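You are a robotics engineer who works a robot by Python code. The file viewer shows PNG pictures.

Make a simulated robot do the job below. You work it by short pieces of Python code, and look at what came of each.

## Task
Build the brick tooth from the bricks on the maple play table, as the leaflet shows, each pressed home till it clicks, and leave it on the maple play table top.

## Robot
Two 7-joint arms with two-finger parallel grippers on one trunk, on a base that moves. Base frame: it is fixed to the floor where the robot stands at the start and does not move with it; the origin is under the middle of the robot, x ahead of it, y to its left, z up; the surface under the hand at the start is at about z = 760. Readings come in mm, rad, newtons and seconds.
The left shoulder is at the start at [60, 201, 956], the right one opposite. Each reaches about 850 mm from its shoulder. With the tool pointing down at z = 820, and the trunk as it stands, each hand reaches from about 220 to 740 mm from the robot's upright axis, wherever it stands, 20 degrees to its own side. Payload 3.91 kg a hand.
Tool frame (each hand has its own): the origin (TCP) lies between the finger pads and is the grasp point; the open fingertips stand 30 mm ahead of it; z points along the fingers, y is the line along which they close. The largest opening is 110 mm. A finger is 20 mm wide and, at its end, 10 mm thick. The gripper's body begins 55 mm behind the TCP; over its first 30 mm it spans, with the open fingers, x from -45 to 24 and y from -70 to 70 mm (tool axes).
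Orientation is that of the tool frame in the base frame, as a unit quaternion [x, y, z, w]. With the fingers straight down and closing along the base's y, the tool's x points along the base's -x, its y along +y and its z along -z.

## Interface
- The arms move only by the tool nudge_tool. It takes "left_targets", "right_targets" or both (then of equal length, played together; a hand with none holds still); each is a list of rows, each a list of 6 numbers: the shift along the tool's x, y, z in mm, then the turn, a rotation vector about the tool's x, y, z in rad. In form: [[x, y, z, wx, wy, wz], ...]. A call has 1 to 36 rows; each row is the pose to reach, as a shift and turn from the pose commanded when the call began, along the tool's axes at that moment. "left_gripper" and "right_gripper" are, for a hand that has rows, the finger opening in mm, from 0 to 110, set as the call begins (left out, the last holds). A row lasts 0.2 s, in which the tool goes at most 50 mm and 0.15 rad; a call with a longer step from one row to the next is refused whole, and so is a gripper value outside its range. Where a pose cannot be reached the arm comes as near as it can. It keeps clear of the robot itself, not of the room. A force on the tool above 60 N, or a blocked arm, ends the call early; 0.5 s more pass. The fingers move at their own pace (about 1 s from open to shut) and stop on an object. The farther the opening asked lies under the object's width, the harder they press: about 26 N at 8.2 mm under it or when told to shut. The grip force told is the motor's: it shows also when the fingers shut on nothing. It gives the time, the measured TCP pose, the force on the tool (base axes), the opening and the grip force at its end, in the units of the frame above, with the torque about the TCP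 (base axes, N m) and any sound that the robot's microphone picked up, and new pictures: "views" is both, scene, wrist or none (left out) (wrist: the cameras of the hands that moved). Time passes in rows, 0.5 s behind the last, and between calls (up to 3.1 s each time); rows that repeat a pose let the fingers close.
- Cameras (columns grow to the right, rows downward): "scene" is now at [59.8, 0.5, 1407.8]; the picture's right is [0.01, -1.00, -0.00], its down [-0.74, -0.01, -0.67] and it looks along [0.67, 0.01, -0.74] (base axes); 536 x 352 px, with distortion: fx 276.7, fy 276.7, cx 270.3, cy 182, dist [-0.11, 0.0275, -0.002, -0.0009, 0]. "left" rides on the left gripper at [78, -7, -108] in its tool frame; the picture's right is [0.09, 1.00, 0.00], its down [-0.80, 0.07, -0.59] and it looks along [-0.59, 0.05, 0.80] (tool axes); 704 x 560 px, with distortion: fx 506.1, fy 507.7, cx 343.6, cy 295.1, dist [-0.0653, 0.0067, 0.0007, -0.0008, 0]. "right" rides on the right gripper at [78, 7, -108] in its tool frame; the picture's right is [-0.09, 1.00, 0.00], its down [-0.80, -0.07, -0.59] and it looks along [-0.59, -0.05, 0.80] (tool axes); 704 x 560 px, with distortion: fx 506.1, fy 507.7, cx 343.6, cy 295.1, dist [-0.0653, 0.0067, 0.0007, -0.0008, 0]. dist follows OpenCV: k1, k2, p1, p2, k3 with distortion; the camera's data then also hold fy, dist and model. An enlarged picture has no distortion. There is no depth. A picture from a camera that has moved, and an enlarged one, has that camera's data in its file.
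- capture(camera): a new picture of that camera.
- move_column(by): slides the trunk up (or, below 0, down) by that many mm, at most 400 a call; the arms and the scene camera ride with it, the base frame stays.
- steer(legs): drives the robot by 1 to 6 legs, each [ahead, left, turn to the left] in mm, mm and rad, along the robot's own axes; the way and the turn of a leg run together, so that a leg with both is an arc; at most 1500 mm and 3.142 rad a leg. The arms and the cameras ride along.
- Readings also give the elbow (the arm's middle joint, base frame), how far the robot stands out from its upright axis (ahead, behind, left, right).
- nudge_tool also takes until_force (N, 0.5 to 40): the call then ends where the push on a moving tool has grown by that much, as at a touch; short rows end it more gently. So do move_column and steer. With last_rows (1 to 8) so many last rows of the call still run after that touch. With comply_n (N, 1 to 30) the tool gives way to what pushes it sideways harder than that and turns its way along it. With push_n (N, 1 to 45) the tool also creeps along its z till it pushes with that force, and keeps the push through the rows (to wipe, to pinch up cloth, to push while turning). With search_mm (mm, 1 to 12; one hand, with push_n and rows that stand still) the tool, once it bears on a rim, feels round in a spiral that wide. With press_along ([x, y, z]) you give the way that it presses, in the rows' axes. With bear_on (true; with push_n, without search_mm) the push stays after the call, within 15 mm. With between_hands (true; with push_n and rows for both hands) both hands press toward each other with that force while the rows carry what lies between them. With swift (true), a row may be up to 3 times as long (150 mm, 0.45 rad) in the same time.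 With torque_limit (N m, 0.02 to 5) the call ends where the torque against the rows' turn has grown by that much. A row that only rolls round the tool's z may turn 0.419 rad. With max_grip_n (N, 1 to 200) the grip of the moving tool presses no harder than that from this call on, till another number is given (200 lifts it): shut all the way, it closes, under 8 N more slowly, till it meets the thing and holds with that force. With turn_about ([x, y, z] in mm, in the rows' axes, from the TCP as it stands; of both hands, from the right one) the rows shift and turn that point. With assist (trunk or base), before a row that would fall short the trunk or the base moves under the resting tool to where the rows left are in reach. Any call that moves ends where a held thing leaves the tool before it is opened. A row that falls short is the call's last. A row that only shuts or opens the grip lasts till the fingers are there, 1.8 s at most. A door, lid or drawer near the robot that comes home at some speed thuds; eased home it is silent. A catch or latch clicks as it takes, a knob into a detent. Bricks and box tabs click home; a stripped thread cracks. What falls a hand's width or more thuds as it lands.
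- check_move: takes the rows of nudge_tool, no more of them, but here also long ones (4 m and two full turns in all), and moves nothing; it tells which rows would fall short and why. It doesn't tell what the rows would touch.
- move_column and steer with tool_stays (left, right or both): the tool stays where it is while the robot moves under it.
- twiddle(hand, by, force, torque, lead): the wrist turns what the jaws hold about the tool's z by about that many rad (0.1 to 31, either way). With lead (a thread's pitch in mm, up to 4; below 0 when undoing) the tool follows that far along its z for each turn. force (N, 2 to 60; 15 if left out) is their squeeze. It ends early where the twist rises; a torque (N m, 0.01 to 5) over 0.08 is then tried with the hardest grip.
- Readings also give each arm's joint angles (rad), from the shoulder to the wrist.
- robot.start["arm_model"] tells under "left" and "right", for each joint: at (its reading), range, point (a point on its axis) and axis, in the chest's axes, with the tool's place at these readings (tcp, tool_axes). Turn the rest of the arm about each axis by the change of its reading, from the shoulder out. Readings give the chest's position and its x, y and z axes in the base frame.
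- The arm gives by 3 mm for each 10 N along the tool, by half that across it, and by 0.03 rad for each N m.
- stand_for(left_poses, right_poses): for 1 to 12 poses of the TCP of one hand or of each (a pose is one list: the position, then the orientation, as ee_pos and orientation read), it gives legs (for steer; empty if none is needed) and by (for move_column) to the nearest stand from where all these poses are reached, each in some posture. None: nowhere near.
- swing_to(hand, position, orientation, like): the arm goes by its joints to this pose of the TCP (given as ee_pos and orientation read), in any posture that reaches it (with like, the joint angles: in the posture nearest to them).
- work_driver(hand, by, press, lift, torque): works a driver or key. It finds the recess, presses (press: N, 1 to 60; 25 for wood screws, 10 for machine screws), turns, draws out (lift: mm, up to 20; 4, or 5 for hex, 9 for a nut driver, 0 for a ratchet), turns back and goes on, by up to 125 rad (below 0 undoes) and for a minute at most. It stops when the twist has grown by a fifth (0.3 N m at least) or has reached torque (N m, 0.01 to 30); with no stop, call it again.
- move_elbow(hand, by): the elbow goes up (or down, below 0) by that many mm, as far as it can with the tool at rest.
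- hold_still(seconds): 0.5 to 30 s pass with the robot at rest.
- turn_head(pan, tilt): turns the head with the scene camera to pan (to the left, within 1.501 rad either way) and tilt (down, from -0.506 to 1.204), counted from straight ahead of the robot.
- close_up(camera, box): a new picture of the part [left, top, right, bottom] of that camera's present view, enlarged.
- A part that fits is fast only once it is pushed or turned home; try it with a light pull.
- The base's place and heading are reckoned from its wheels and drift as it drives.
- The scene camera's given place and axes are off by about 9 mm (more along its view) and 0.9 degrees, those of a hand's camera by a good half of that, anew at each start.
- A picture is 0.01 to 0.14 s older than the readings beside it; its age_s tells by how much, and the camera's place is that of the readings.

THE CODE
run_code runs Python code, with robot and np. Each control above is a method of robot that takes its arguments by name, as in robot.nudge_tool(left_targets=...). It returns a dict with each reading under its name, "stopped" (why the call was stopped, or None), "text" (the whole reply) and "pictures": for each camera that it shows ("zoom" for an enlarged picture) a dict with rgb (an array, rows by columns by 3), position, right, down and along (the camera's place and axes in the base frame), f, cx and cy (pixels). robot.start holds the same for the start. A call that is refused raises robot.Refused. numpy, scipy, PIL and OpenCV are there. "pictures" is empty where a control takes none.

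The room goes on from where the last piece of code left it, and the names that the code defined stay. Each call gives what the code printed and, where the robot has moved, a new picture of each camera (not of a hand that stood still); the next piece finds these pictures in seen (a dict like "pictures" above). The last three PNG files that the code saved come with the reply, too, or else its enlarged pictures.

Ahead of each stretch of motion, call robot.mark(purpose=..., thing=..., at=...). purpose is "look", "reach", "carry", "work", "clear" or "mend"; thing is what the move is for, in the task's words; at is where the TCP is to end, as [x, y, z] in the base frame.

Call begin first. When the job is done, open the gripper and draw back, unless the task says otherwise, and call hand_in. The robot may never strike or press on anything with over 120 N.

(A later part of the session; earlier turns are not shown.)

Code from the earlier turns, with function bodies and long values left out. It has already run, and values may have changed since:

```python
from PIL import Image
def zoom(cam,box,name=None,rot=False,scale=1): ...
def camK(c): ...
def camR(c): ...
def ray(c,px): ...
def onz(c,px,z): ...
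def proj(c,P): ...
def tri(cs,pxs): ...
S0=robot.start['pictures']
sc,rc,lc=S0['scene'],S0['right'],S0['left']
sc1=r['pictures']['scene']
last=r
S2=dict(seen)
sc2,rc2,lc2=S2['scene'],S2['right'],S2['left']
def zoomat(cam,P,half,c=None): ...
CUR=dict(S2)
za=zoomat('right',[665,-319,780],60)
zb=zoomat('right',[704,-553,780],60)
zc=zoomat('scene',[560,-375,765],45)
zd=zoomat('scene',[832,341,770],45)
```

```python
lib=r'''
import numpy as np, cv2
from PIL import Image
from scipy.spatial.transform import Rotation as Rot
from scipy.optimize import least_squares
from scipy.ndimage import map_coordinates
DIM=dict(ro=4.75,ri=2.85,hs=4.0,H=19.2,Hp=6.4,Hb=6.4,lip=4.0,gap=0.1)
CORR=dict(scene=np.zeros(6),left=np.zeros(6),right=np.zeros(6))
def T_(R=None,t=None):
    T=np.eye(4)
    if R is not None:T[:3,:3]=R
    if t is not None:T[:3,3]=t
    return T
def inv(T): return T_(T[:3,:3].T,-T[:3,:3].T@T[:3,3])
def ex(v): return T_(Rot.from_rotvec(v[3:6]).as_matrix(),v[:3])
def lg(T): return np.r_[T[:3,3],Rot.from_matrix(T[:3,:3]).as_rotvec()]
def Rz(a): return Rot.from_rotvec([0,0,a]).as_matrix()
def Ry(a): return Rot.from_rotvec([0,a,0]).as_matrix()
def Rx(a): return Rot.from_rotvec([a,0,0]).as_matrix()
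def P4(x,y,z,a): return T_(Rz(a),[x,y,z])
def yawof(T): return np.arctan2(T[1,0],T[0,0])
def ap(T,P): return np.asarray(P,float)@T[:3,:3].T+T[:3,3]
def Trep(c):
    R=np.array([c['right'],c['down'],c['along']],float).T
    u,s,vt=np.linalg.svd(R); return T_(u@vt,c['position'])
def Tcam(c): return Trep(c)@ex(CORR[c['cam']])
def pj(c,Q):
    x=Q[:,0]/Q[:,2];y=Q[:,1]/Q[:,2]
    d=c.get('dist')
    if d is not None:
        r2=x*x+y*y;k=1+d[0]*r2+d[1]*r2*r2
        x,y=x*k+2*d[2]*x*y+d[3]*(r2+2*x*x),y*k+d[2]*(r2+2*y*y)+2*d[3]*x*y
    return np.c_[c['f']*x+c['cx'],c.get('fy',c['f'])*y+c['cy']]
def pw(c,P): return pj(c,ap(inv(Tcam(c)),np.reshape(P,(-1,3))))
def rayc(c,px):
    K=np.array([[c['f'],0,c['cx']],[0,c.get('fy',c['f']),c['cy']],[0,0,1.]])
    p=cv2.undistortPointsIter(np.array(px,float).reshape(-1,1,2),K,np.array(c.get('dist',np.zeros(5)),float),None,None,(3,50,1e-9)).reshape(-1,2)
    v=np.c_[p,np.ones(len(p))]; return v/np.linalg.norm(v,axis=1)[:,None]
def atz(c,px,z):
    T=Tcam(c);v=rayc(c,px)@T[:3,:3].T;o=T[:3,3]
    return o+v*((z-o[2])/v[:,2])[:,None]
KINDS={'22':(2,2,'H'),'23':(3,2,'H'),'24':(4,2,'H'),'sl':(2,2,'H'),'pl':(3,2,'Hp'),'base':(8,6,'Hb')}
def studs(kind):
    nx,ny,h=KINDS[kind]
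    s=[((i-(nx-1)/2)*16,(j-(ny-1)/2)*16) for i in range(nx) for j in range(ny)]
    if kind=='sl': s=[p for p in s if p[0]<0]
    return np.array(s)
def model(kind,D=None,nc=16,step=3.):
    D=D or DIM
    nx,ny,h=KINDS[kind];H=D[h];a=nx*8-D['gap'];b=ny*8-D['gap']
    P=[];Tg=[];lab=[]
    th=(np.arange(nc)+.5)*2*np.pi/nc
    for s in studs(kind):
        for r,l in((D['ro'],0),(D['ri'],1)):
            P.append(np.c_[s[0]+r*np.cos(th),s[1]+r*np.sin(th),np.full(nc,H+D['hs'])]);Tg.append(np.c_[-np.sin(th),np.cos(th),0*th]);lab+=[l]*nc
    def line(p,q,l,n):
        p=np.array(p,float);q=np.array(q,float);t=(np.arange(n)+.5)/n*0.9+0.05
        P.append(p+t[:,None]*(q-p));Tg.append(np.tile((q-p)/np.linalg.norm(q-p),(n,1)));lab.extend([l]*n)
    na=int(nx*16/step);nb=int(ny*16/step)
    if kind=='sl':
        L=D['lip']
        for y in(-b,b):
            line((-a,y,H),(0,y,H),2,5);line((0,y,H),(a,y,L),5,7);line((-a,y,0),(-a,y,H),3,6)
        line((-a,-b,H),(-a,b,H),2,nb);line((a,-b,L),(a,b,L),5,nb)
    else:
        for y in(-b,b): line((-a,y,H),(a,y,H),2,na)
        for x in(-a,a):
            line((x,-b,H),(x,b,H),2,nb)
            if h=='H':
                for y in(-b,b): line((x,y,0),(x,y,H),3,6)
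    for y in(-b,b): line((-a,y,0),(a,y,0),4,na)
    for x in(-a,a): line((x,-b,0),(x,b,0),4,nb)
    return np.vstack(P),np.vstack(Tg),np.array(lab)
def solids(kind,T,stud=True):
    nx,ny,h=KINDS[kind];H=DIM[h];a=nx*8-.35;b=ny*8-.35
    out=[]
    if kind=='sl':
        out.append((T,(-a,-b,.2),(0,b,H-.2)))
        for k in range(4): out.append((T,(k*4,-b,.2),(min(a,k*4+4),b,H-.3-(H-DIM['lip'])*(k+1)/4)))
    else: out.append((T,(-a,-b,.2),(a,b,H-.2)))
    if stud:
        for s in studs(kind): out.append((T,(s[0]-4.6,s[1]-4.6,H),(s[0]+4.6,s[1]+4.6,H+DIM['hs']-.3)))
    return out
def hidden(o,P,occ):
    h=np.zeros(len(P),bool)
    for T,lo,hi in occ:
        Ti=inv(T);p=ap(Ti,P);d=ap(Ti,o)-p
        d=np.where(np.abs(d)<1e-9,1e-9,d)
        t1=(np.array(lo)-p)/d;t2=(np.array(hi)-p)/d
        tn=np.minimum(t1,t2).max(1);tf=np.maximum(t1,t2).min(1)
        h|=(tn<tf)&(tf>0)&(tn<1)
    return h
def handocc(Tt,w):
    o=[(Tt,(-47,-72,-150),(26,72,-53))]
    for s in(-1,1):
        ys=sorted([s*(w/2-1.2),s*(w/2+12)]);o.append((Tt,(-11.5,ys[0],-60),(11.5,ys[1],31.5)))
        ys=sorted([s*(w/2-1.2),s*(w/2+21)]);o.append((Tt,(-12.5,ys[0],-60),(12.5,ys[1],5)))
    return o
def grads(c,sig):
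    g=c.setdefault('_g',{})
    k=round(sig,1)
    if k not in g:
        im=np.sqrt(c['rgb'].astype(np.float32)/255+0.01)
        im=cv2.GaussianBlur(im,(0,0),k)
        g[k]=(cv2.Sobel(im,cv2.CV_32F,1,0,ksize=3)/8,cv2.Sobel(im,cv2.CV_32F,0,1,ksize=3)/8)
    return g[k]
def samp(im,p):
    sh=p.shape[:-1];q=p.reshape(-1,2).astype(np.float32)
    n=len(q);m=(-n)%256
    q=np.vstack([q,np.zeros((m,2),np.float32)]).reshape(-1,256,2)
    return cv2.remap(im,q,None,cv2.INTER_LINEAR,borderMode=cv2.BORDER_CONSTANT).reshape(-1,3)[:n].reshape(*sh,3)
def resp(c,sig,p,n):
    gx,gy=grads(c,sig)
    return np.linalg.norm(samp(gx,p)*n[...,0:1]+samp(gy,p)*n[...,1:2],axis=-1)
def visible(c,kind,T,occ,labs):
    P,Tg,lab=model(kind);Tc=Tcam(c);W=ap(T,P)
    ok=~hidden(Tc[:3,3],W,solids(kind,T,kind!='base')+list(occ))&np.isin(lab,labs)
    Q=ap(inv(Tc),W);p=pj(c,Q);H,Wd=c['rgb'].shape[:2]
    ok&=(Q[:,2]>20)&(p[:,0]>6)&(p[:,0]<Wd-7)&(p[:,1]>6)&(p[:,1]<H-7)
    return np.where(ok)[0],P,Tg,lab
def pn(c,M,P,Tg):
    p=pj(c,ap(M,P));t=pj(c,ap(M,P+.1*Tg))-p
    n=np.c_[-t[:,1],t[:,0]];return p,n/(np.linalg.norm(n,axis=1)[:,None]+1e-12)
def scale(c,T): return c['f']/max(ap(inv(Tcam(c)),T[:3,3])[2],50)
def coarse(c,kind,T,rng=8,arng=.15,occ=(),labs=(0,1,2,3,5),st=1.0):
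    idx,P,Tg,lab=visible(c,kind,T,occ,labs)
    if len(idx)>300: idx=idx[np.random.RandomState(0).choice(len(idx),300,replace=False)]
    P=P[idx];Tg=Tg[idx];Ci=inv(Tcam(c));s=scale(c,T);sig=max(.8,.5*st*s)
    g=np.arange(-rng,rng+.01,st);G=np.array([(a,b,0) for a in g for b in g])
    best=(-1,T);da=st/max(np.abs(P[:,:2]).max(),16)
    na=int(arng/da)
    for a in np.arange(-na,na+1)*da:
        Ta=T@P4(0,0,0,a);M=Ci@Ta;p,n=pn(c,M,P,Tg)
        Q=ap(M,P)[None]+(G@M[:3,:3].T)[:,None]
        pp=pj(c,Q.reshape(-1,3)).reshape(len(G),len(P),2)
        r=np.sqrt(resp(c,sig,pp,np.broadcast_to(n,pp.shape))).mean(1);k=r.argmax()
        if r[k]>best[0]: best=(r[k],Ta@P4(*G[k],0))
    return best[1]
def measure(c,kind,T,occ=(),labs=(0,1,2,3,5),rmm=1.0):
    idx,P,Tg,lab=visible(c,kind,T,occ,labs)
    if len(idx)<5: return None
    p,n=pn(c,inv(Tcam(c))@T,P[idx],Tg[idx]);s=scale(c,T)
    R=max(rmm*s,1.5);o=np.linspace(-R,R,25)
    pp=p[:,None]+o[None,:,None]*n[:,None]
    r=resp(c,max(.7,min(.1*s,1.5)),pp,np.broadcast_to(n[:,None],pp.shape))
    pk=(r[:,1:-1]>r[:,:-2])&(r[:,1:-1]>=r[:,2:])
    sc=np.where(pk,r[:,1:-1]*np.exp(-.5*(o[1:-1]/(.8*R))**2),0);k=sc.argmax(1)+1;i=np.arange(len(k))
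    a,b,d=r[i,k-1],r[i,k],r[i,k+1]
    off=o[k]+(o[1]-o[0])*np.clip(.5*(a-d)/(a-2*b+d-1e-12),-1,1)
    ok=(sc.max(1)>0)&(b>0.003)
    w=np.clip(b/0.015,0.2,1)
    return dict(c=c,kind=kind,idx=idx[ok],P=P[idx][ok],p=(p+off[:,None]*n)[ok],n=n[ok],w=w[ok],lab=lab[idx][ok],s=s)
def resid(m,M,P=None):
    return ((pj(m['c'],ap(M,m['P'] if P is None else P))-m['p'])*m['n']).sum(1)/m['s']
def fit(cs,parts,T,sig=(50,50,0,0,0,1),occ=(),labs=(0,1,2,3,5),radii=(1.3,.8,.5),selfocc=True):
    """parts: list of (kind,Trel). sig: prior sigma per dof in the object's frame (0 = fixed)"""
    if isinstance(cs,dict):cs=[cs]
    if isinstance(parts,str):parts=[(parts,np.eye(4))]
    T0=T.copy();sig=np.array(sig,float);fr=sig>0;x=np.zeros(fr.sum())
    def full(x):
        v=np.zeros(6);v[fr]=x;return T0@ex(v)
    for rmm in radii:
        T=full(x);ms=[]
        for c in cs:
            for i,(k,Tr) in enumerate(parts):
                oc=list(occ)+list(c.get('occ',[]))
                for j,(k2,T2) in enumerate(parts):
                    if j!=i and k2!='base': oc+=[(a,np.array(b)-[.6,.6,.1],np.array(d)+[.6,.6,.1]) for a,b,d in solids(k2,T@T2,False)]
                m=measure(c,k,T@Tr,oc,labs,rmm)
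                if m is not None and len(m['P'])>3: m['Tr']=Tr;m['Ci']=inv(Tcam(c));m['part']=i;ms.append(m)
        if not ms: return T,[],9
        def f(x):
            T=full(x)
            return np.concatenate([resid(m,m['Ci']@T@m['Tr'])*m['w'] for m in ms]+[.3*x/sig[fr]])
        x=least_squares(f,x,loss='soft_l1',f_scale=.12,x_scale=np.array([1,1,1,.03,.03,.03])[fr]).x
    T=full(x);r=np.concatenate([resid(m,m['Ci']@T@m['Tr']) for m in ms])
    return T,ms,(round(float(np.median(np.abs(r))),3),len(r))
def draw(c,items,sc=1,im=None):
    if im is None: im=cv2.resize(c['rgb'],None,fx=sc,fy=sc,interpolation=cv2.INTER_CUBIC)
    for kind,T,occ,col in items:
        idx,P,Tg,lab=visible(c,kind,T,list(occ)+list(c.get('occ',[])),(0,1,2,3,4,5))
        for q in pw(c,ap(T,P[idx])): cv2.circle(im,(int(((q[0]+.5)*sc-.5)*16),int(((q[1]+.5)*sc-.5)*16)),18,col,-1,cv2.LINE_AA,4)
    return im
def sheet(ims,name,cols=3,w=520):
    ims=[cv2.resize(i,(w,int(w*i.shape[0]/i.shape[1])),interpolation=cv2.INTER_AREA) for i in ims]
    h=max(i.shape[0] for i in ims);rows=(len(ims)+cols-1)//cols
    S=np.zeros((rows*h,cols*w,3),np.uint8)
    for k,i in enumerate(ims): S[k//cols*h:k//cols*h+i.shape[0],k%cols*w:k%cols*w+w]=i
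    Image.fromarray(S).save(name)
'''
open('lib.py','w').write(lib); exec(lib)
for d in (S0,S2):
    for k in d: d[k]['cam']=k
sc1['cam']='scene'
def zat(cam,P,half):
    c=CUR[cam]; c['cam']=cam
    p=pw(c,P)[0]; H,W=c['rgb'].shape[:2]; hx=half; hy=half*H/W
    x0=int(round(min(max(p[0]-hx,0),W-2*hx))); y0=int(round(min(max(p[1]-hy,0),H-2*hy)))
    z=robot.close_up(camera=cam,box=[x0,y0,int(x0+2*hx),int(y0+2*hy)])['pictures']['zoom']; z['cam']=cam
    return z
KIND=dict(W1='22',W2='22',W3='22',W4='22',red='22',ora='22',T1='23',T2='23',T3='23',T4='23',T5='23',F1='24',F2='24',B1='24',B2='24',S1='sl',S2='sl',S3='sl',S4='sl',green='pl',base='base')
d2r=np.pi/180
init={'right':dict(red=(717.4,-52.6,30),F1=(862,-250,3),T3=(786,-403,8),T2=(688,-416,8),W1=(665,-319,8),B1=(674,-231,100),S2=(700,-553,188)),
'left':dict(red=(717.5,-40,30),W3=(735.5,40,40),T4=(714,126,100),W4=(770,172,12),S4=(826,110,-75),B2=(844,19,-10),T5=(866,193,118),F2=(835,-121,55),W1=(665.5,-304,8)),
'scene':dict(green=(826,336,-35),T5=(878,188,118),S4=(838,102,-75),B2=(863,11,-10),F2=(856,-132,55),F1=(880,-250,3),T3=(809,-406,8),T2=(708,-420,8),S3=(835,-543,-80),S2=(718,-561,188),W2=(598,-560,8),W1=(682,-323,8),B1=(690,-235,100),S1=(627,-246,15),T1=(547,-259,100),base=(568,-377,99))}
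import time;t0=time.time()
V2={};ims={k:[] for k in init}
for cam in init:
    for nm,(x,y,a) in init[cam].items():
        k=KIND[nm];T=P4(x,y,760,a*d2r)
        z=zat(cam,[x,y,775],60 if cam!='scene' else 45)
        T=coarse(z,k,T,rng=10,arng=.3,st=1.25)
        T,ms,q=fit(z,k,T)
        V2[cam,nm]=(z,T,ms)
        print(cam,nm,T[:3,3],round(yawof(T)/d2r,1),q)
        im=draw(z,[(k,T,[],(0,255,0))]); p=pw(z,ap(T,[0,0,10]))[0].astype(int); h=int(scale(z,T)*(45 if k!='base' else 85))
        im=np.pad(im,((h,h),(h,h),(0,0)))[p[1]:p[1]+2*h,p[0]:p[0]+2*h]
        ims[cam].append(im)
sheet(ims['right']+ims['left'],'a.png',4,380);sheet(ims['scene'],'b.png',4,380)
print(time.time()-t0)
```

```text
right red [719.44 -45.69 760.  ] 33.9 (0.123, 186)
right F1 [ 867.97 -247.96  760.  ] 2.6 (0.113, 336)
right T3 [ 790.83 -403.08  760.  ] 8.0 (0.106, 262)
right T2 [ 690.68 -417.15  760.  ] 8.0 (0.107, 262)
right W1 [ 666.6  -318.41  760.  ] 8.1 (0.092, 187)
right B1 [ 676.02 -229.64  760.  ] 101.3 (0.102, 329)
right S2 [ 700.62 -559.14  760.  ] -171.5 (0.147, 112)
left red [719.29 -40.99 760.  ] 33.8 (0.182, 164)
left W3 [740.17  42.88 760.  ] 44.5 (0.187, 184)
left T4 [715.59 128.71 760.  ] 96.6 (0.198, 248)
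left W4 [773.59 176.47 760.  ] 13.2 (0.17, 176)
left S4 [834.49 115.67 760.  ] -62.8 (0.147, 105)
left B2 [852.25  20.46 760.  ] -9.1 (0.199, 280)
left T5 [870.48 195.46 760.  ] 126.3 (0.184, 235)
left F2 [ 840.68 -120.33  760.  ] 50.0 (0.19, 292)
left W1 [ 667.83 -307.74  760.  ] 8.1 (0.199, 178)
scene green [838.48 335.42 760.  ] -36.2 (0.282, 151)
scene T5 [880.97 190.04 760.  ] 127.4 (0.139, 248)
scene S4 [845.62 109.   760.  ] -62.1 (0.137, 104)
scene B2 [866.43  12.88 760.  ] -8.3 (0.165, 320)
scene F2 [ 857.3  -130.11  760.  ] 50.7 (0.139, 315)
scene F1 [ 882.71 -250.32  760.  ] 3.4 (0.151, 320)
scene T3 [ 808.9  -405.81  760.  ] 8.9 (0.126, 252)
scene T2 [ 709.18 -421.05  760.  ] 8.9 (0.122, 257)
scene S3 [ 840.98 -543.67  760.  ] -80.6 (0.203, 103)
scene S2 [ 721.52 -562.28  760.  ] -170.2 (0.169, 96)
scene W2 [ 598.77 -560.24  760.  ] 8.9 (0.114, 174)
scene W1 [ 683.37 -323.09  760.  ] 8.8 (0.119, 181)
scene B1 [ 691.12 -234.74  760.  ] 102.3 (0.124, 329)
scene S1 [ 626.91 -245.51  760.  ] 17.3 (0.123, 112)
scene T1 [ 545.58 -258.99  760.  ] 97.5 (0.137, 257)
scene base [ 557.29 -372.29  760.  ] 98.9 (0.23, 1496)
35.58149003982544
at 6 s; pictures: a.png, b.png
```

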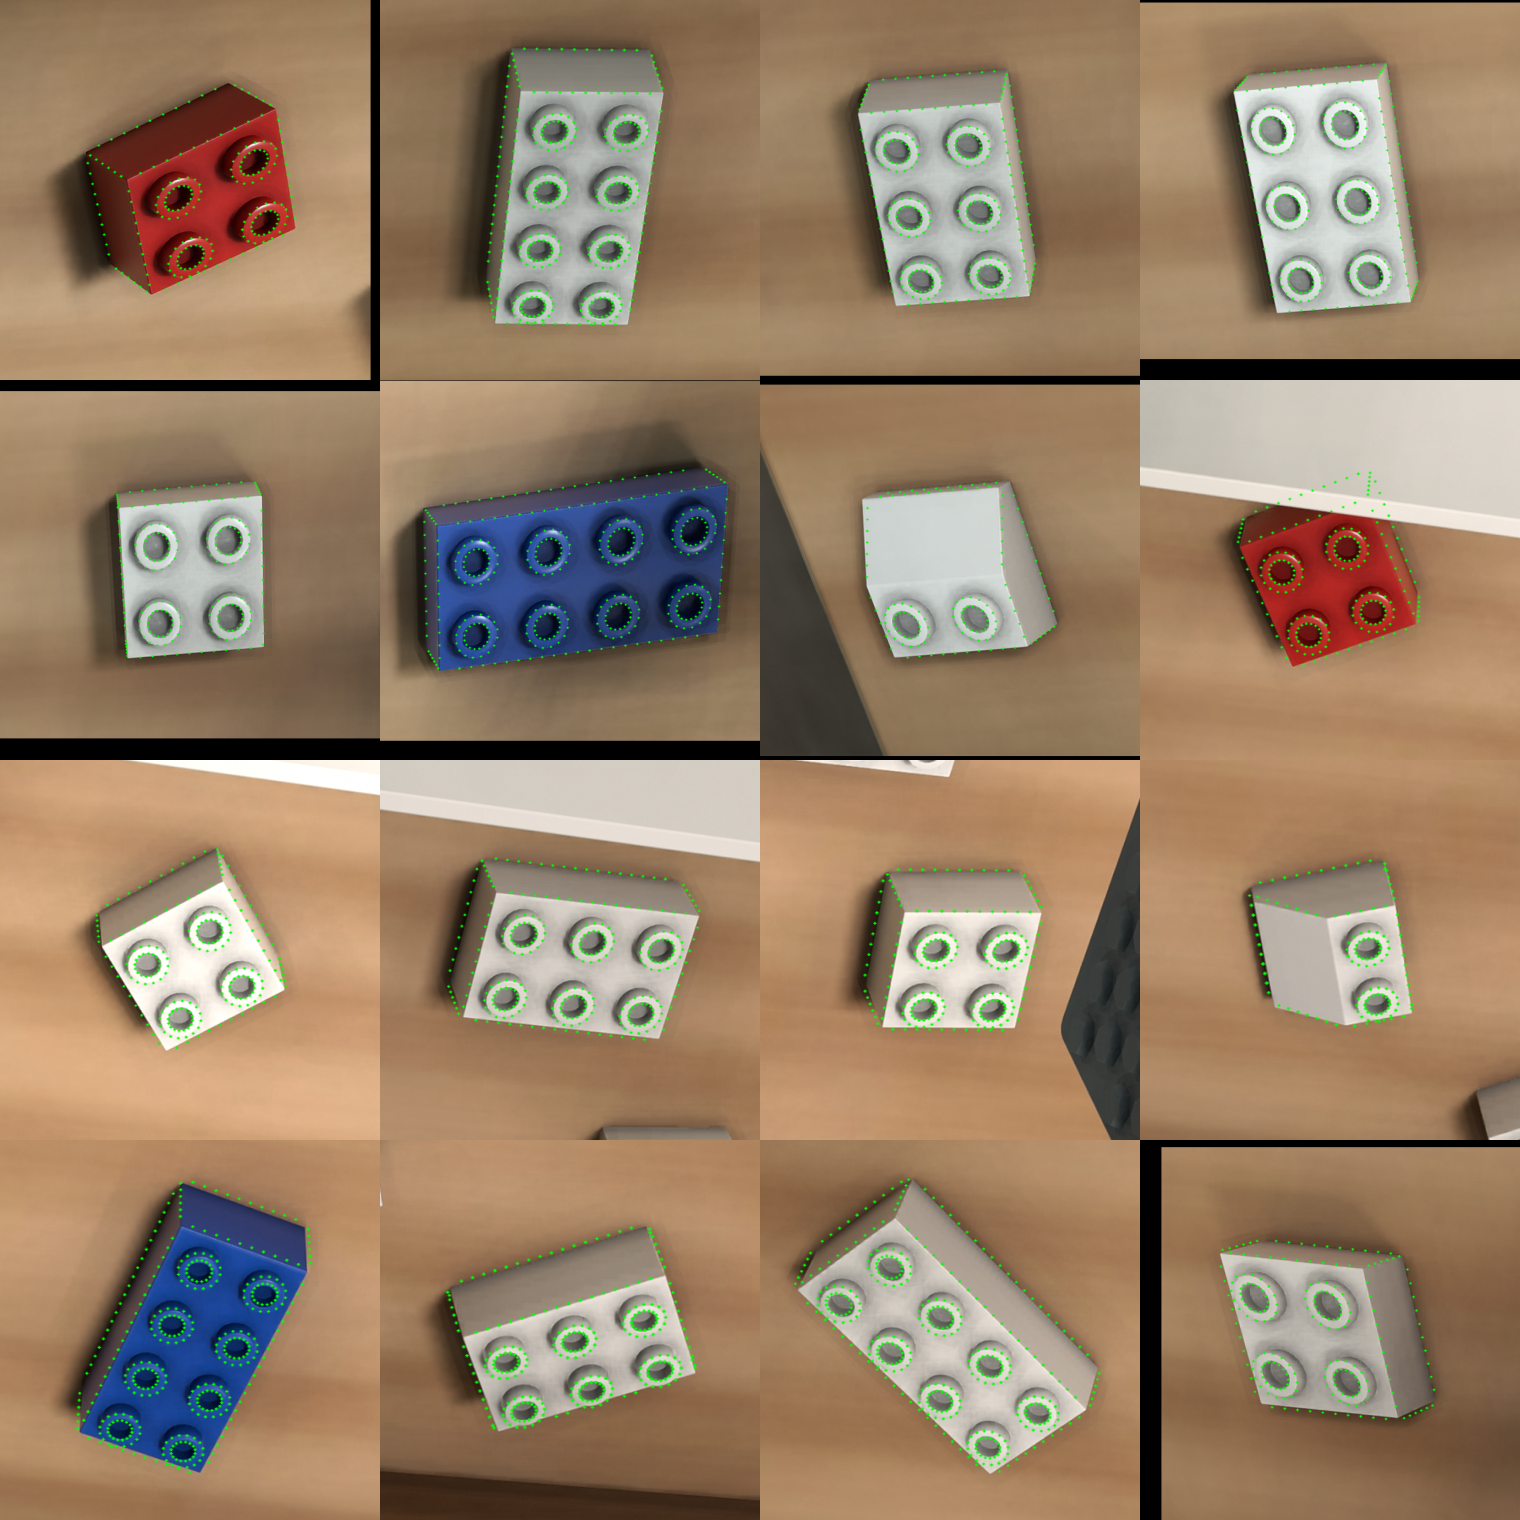

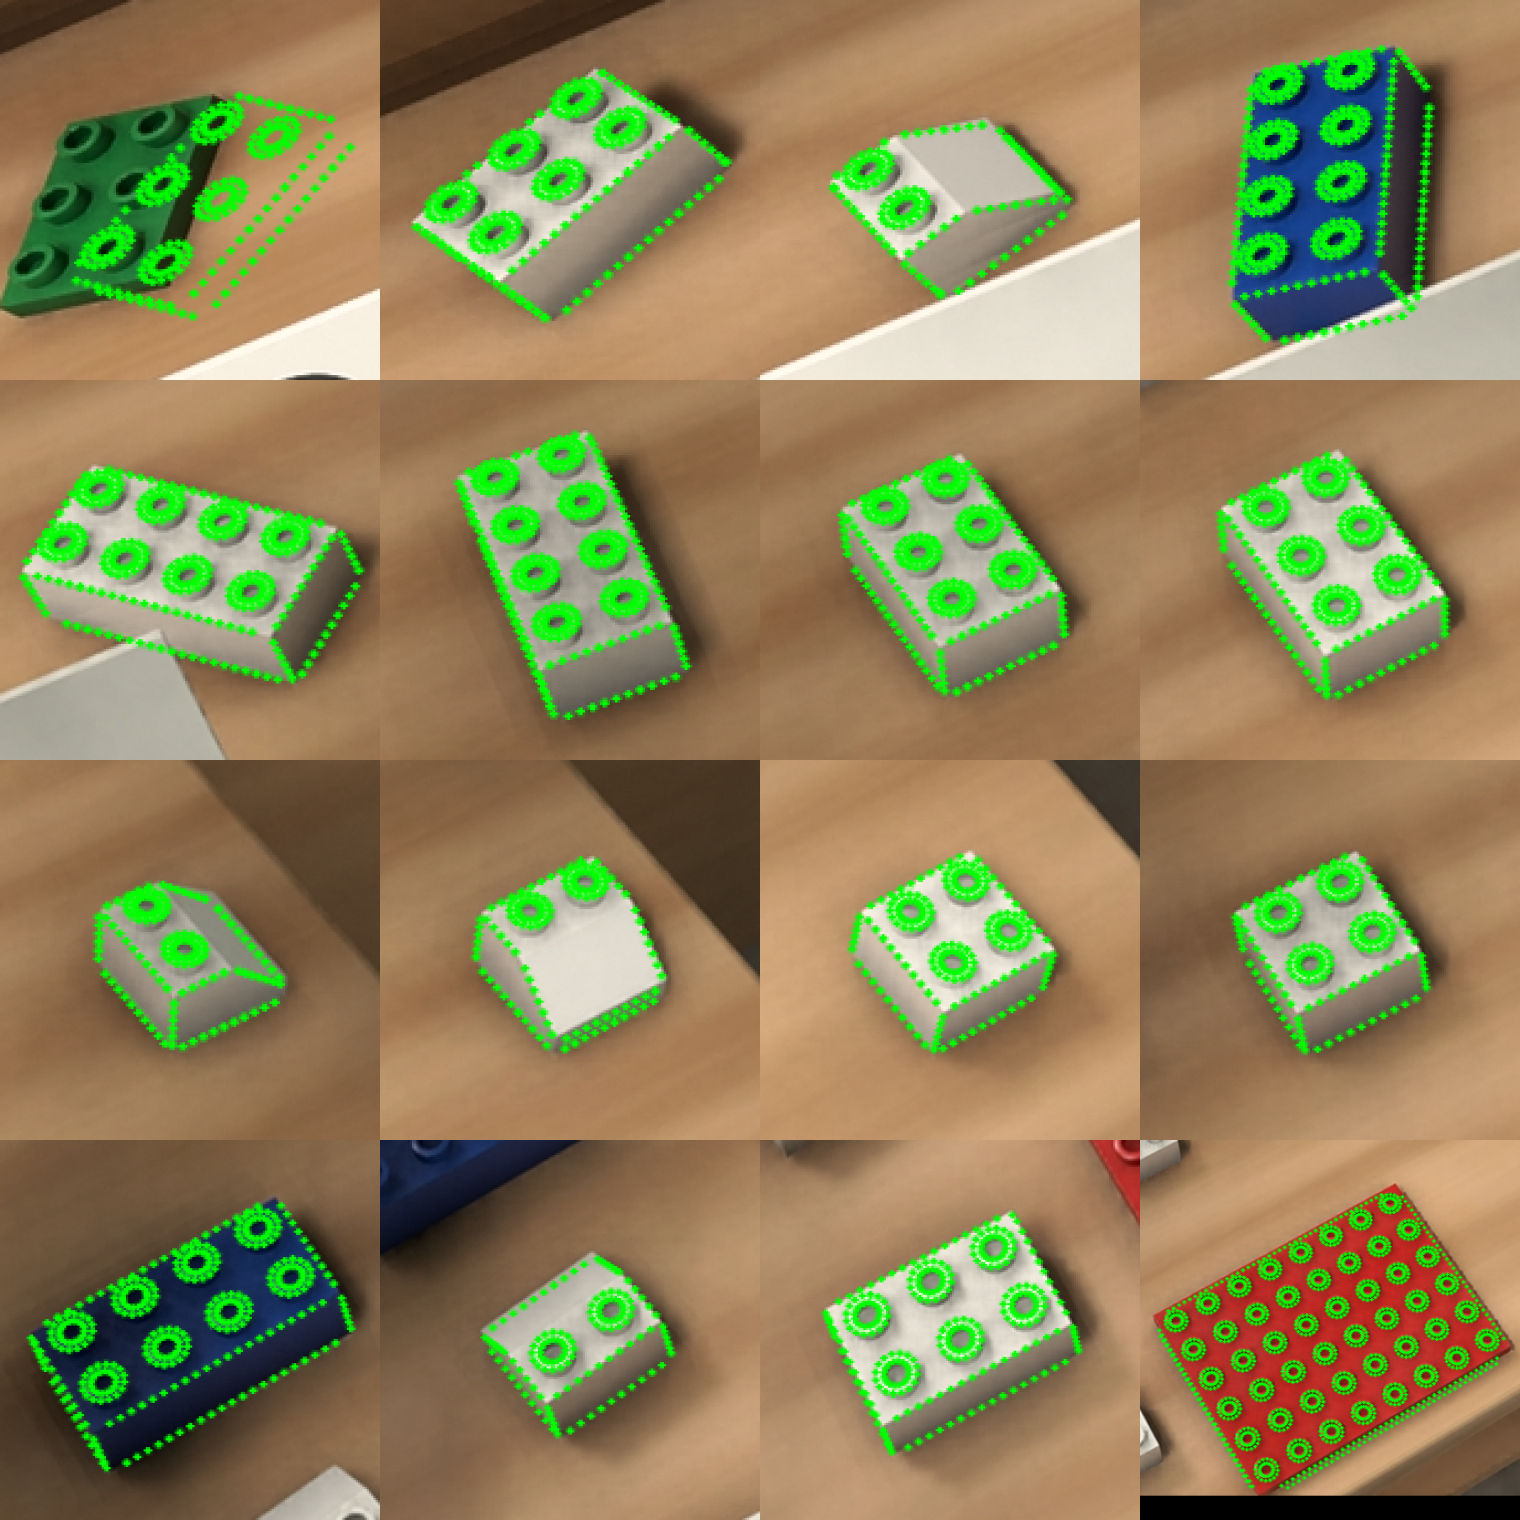

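```python
z=V2['scene','green'][0]
print(atz(z,np.array([(906,212),(951,202),(892,249),(938,238),(879,288),(925,277)])*[1,1]/1.5-[536,0],770) if False else atz(zd|{'cam':'scene'},np.array([(906,212),(951,202),(892,249),(938,238),(879,288),(925,277)])/1.5-[536,0],770))
pp=atz(zd|{'cam':'scene'},np.array([(906,212),(951,202),(892,249),(938,238),(879,288),(925,277)])/1.5-[536,0],770)
m=pp.mean(0); dd=pp[0]+pp[1]-pp[4]-pp[5]
T=P4(m[0],m[1],760,np.arctan2(dd[1],dd[0]))
T,ms,q=fit(z,'pl',coarse(z,'pl',T,3,.1)); print(T[:3,3],yawof(T)/d2r,q); V2['scene','green']=(z,T,ms)
# start views
V0={}
occ0=handocc(T_(Rot.from_quat(robot.start['right_orientation']).as_matrix(),robot.start['right_ee_pos']),110)
rc['occ']=occ0
for nm,(x,y,a) in dict(base=(545,-370,99),T1=(530,-254,98),S1=(610,-240,17),W1=(665,-317,8)).items():
    T=coarse(rc,KIND[nm],P4(x,y,760,a*d2r),6,.06,occ=occ0); T,ms,q=fit(rc,KIND[nm],T,radii=(1.5,1,1)); V0[nm]=(rc,T,ms); print(nm,T[:3,3],yawof(T)/d2r,q)
ba_src=r'''
def BA(obs,OBJ,zt,free_cams=('scene','left','right'),free_dims=('ro','ri','hs','H','Hb','Hp','lip','gap'),gsig=None,verbose=True):
    """obs: list of (group,objname,m). OBJ: name->(x,y,yaw). groups get a small pose error"""
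    names=sorted({o[1] for o in obs});groups=sorted({o[0] for o in obs})
    D0=dict(DIM);gsig=gsig or {}
    nC=6*len(free_cams);nD=len(free_dims);nO=3*len(names)
    x0=np.r_[np.concatenate([CORR[c] for c in free_cams]),[DIM[d] for d in free_dims],zt,np.concatenate([OBJ[n] for n in names]),np.zeros(6*len(groups))]
    cs={c:np.array([9,9,12,.016,.016,.016]) if c=='scene' else np.array([4,4,6,.009,.009,.009]) for c in free_cams}
    reps=[Trep(m['c']) for g,n,m in obs]
    def un(x):
        C=dict(CORR);C.update({c:x[6*i:6*i+6] for i,c in enumerate(free_cams)})
        D=dict(DIM);D.update(dict(zip(free_dims,x[nC:nC+nD])))
        O=dict(zip(names,x[nC+nD+1:nC+nD+1+nO].reshape(-1,3)));G=dict(zip(groups,x[nC+nD+1+nO:].reshape(-1,6)))
        return C,D,x[nC+nD],O,G
    mc={}
    def f(x):
        C,D,z,O,G=un(x);key=tuple(D.values())
        if key not in mc: mc[key]={k:model(k,D)[0] for k in KINDS}
        Pm=mc[key];r=[];EC={c:ex(v) for c,v in C.items()};EG={g:ex(v) for g,v in G.items()};EO={n:P4(o[0],o[1],z,o[2]) for n,o in O.items()}
        for (g,n,m),Tr in zip(obs,reps):
            W=T_(None,Tr[:3,3]);Tc=W@EG[g]@inv(W)@Tr@EC[m['c']['cam']]
            e=resid(m,inv(Tc)@EO[n]@m['Tr'],Pm[m['kind']][m['idx']])*m['w']
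            s=max(.06,.5/m['s']);e=e/s;r.append(np.sign(e)*np.sqrt(2*(np.sqrt(1+e*e)-1))*.35)
        pr=[C[c]/cs[c] for c in free_cams]+[np.array([(D[d]-D0[d])/2 for d in free_dims]),[(z-760)/8]]
        pr+=[G[g]/np.array(gsig.get(g,(.4,.4,.4,.0015,.0015,.0015))) for g in groups]
        return np.concatenate(r+pr)
    s=least_squares(f,x0,x_scale='jac',max_nfev=25)
    C,D,z,O,G=un(s.x)
    if verbose:
        sd=np.sqrt(np.diag(np.linalg.inv(s.jac.T@s.jac)))
        for i,c in enumerate(free_cams): print(c,C[c][:3],C[c][3:]/d2r,'+-',sd[6*i:6*i+3],sd[6*i+3:6*i+6]/d2r)
        print({k:round(float(v),2) for k,v in D.items()},'z',round(z,2),'+-',round(sd[nC+nD],2),'cost',round(s.cost,1),len(s.fun))
        for g in groups: print(' ',g,G[g][:3],G[g][3:]/d2r)
    return C,D,z,O,G
'''
exec(ba_src)
OBJ={}
for (cam,nm),(z,T,ms) in V2.items():
    OBJ.setdefault(nm,np.array([T[0,3],T[1,3],yawof(T)]))
DIM['Hb']=3.2
def refit(z,k,T): return fit(z,k,T,sig=(50,50,20,0,0,1),radii=(1.2,.8,.6))
obs=[]
for (cam,nm),(z,T,ms) in V2.items():
    T,ms,q=refit(z,KIND[nm],T); V2[cam,nm]=(z,T,ms); obs+=[(cam+'2',nm,m) for m in ms]
for nm,(z,T,ms) in V0.items():
    T,ms,q=refit(z,KIND[nm],T); V0[nm]=(z,T,ms); obs+=[('right0',nm,m) for m in ms]
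t0=time.time()
GS={'right0':(8,8,1,.002,.002,.01)}
C,D,ZT,O,G=BA(obs,OBJ,760,gsig=GS); print(time.time()-t0)
for n,o in O.items(): print(n,o[:2],round(o[2]/d2r,1))
```

```text
[[863.12 361.75 770.  ]
 [861.21 346.33 770.  ]
 [847.53 364.19 770.  ]
 [845.92 348.66 770.  ]
 [831.22 366.09 770.  ]
 [829.57 350.74 770.  ]]
[847.36 356.79 760.  ] -8.824431092868524 (0.156, 215)
base [ 543.98 -369.68  760.  ] 97.75407658265122 (0.437, 911)
T1 [ 532.49 -254.9   760.  ] 96.93394255177162 (0.209, 199)
S1 [ 614.6  -242.06  760.  ] 17.45467235342763 (0.346, 81)
W1 [ 671.12 -321.33  760.  ] 8.08836823489239 (0.327, 138)
scene [-3.53  7.   -6.67] [-0.49  0.21  0.7 ] +- [3.21 2.83 3.69] [0.1  0.2  0.27]
left [-1.42 -0.23 -6.65] [-0.32 -0.24 -0.19] +- [2.74 2.76 3.73] [0.1  0.21 0.26]
right [0.22 1.46 6.74] [0.1  0.31 0.09] +- [2.74 2.76 3.75] [0.09 0.2  0.26]
{'ro': 4.62, 'ri': 2.94, 'hs': 4.16, 'H': 19.43, 'Hp': 6.28, 'Hb': 0.21, 'lip': 6.82, 'gap': 0.23} z 758.41 +- 3.41 cost 475.8 9545
  left2 [-0.02 -0.02  0.02] [-0.01 -0.01  0.  ]
  right0 [-1.58  2.47 -0.57] [ 0.15 -0.06 -0.42]
  right2 [ 0.03 -0.    0.08] [-0.08  0.02  0.01]
  scene2 [-0.01  0.01 -0.  ] [ 0.    0.   -0.01]
12.887468576431274
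B1 [ 679.15 -228.16] 101.3
B2 [857.81  17.51] -9.1
F1 [ 869.44 -246.04] 2.8
F2 [ 846.21 -125.6 ] 50.0
S1 [ 614.85 -237.96] 17.1
S2 [ 703.87 -554.59] -171.8
S3 [ 822.52 -537.52] -81.9
S4 [839.05 114.41] -63.0
T1 [ 533.61 -250.47] 96.6
T2 [ 693.98 -414.18] 8.1
T3 [ 793.13 -400.  ] 8.1
T4 [718.   127.17] 97.0
T5 [875.68 195.38] 126.5
W1 [ 669.96 -316.31] 8.1
W2 [ 582.04 -551.65] 8.2
W3 [743.16  40.2 ] 44.5
W4 [776.92 175.74] 13.4
base [ 545.41 -364.48] 97.8
green [845.35 364.3 ] -9.9
red [722.06 -45.  ] 33.9
at 6 s; pictures: none, as the robot has not moved
```

```python
CORR.update({k:v.copy() for k,v in C.items()}); DIM.update(ro=4.65,ri=2.92,hs=4.1,H=19.2,Hp=6.4,Hb=3.2,lip=6.4,gap=.15); OBJ.update(O)
W=T_(None,Trep(rc)[:3,3]); ODO=W@ex(G['right0']*[1,1,0,0,0,1])@inv(W)
def asdict(c,pre=np.eye(4)):
    T=pre@Tcam(c); d=dict(c); d.update(position=T[:3,3],right=T[:3,0],down=T[:3,1],along=T[:3,2]); return d
a0,a1,a2,l2,r2=asdict(sc,ODO),asdict(sc1,ODO),asdict(sc2),asdict(lc2),asdict(rc2)
def lowedge(c,cols,f):
    pts=[]
    for x in cols:
        y0=int(f(x)); col=c['rgb'][y0-6:y0+7,x,2].astype(float); g=-np.diff(col); k=g.argmax()
        w=np.clip(g[max(k-1,0):k+2],0,None); yy=np.arange(len(g))[max(k-1,0):k+2]
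        pts.append((x,y0-6+.5+(w*yy).sum()/w.sum()))
    return np.array(pts)
e0=lowedge(sc,list(range(225,370,10)),lambda x:np.interp(x,[225,370],[64,57]))
e2=lowedge(sc2,list(range(100,195,8))+[262,268,274],lambda x:np.interp(x,[95,195,275],[123,90,61]))
print(e0[::3],e2[::3])
def f(p):
    r=[]
    for c,e in((a0,e0),(a2,e2)):
        X=onz(c,e,p[2]); r+=list(X[:,0]*np.cos(p[1])+X[:,1]*np.sin(p[1])-p[0])
    return r
s=least_squares(f,[800,.15,1050]);print('counter lower edge u,angle,z',s.x,s.x[1]/d2r,np.abs(s.fun).max())
print('book L',tri([a0,a2],[(304,39),(106.5,95.5)]),'R',tri([a0,a2],[(380.5,37),(199.5,65.5)]))
print('sign TL',tri([a0,a1,a2],[(225.5,96),(63,104),(55.5,168)]))
print('leaf TR',tri([a0,a1,a2,l2],[(338.5,109.7),(184,76),(161,187),(91.5,114)]))
print('leaf BR',tri([a0,a1,a2],[(337,221),(230,181),(209.5,283)]))
print('table back',onz(r2,[(163,366),(570,342)],759))
print('stand',onz(r2,[(562,64),(700,66)],762))
print('ora',onz(l2,[(616,197),(637,195)],782))
```

```text
[[225.    63.57]
 [255.    61.23]
 [285.    58.78]
 [315.    57.17]
 [345.    55.5 ]] [[100.   125.67]
 [124.   116.4 ]
 [148.   106.81]
 [172.    97.76]
 [262.    65.6 ]]
counter lower edge u,angle,z [ 811.69    0.14 1061.27] 8.220154364176793 1.0047151103186707
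book L (array([ 885.07,  -97.12, 1096.55]), [array([-0.2, -0.4]), array([0.5, 0.3])]) R (array([ 913.03, -336.49, 1094.69]), [array([0.1, 0.1]), array([-0.1, -0.1])])
sign TL (array([950.63, 164.23, 871.07]), [array([ 0.3, -0.5]), array([-0.1,  0.7]), array([0.1, 0. ])])
leaf TR (array([ 622.1 , -161.86, 1024.42]), [array([-0.2,  0.3]), array([-0.3, -0. ]), array([ 0.1, -0.4]), array([-1.4, -1.4])])
leaf BR (array([ 472.82, -174.85,  766.67]), [array([-1. , -0.6]), array([ 0.8, -0.2]), array([0.3, 0.4])])
table back [[1036.78 -540.57  759.  ]
 [ 969.53  -48.15  759.  ]]
stand [[ 663.5  -157.28  762.  ]
 [ 653.34  -35.28  762.  ]]
ora [[679.18 274.79 782.  ]
 [671.2  295.86 782.  ]]
at 6 s; pictures: none, as the robot has not moved
```

```python
arm_src=r'''
AM=robot.start['arm_model']
def chestT(r):
    R=np.array(r['chest axes'],float).T;u,s,vt=np.linalg.svd(R);return T_(u@vt,r['chest position'])
def toolT(r,h): return T_(Rot.from_quat(r[h+'_orientation']).as_matrix(),r[h+'_ee_pos'])
_A={h:dict(at=np.array(AM[h]['at']),pt=np.array(AM[h]['point'],float),ax=np.array(AM[h]['axis'])/np.linalg.norm(AM[h]['axis'],axis=1)[:,None],T=T_(np.array(AM[h]['tool_axes']).T,AM[h]['tcp']),rg=np.array(AM[h]['range'])) for h in AM}
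def rod(a,t):
    K=np.array([[0,-a[2],a[1]],[a[2],0,-a[0]],[-a[1],a[0],0]]);return np.eye(3)+np.sin(t)*K+(1-np.cos(t))*K@K
def fk(h,q,Ch):
    A=_A[h];M=Ch.copy();pts=[];axs=[]
    for i in range(7):
        pts.append(M[:3,:3]@A['pt'][i]+M[:3,3]);axs.append(M[:3,:3]@A['ax'][i])
        R=rod(A['ax'][i],q[i]-A['at'][i]);M=M@T_(R,A['pt'][i]-R@A['pt'][i])
    return M@A['T'],np.array(pts),np.array(axs)
def ik(h,T,q,Ch,qref=None,n=40):
    q=np.array(q,float);rg=_A[h]['rg']
    for it in range(n):
        M,p,a=fk(h,q,Ch)
        e=np.r_[(T[:3,3]-M[:3,3])/300,Rot.from_matrix(T[:3,:3]@M[:3,:3].T).as_rotvec()]
        if np.abs(e).max()<1e-4 and (qref is None or it>8):break
        J=np.vstack([np.cross(a,M[:3,3]-p).T/300,a.T]);Jp=J.T@np.linalg.inv(J@J.T+1e-4*np.eye(6))
        dq=Jp@e
        if qref is not None and it<=8: dq+=(np.eye(7)-Jp@J)@(qref-q)*.5
        dq*=min(1,.3/max(np.abs(dq).max(),1e-9));q=np.clip(q+dq,rg[:,0]+.02,rg[:,1]-.02)
    return q,float(np.abs(e).max()*300)
'''
exec(arm_src)
def overlay_arm(c,r,name,sc_=3):
    im=cv2.resize(c['rgb'],None,fx=sc_,fy=sc_,interpolation=cv2.INTER_CUBIC); Ch=chestT(r)
    for h in('left','right'):
        M,p,a=fk(h,r[h+'_joint angles'],Ch); print(h,M[:3,3]-r[h+'_ee_pos'],p[3]-r[h+'_elbow'])
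        sph=[(p[3]+(p[5]-p[3])*t,40) for t in (0,.2,.4,.6,.8,1)]+[(ap(M,[0,0,-135]),40),(ap(M,[78,0,-108]),20)]
        for P,rad in sph:
            Q=ap(inv(Tcam(c)),P); d=Q/np.linalg.norm(Q); e1=np.cross(d,[0,1,0]);e1/=np.linalg.norm(e1);e2=np.cross(d,e1)
            th=np.linspace(0,2*np.pi,40); X=Q+rad*(np.outer(np.cos(th),e1)+np.outer(np.sin(th),e2))
            if (X[:,2]>30).all() and np.abs(X[:,:2]/X[:,2:]).max()<1.4: cv2.polylines(im,[((pj(c,X)+.5)*sc_).astype(np.int32)],True,(0,255,0),1,cv2.LINE_AA)
    Image.fromarray(im).save(name)
overlay_arm(sc,robot.start,'a.png'); overlay_arm(sc2,last,'b.png')
```

```text
left [-1.76  0.37 -0.29] [-1.07 -0.92 -0.66]
right [-2.03 -0.61 -0.25] [ 0.46  0.78 -1.24]
left [-1.88 -1.72  0.4 ] [ 0.36 -0.86 -0.79]
right [-1.14 -0.49  1.01] [ 2.33  1.69 -2.96]
at 6 s; pictures: a.png, b.png
```

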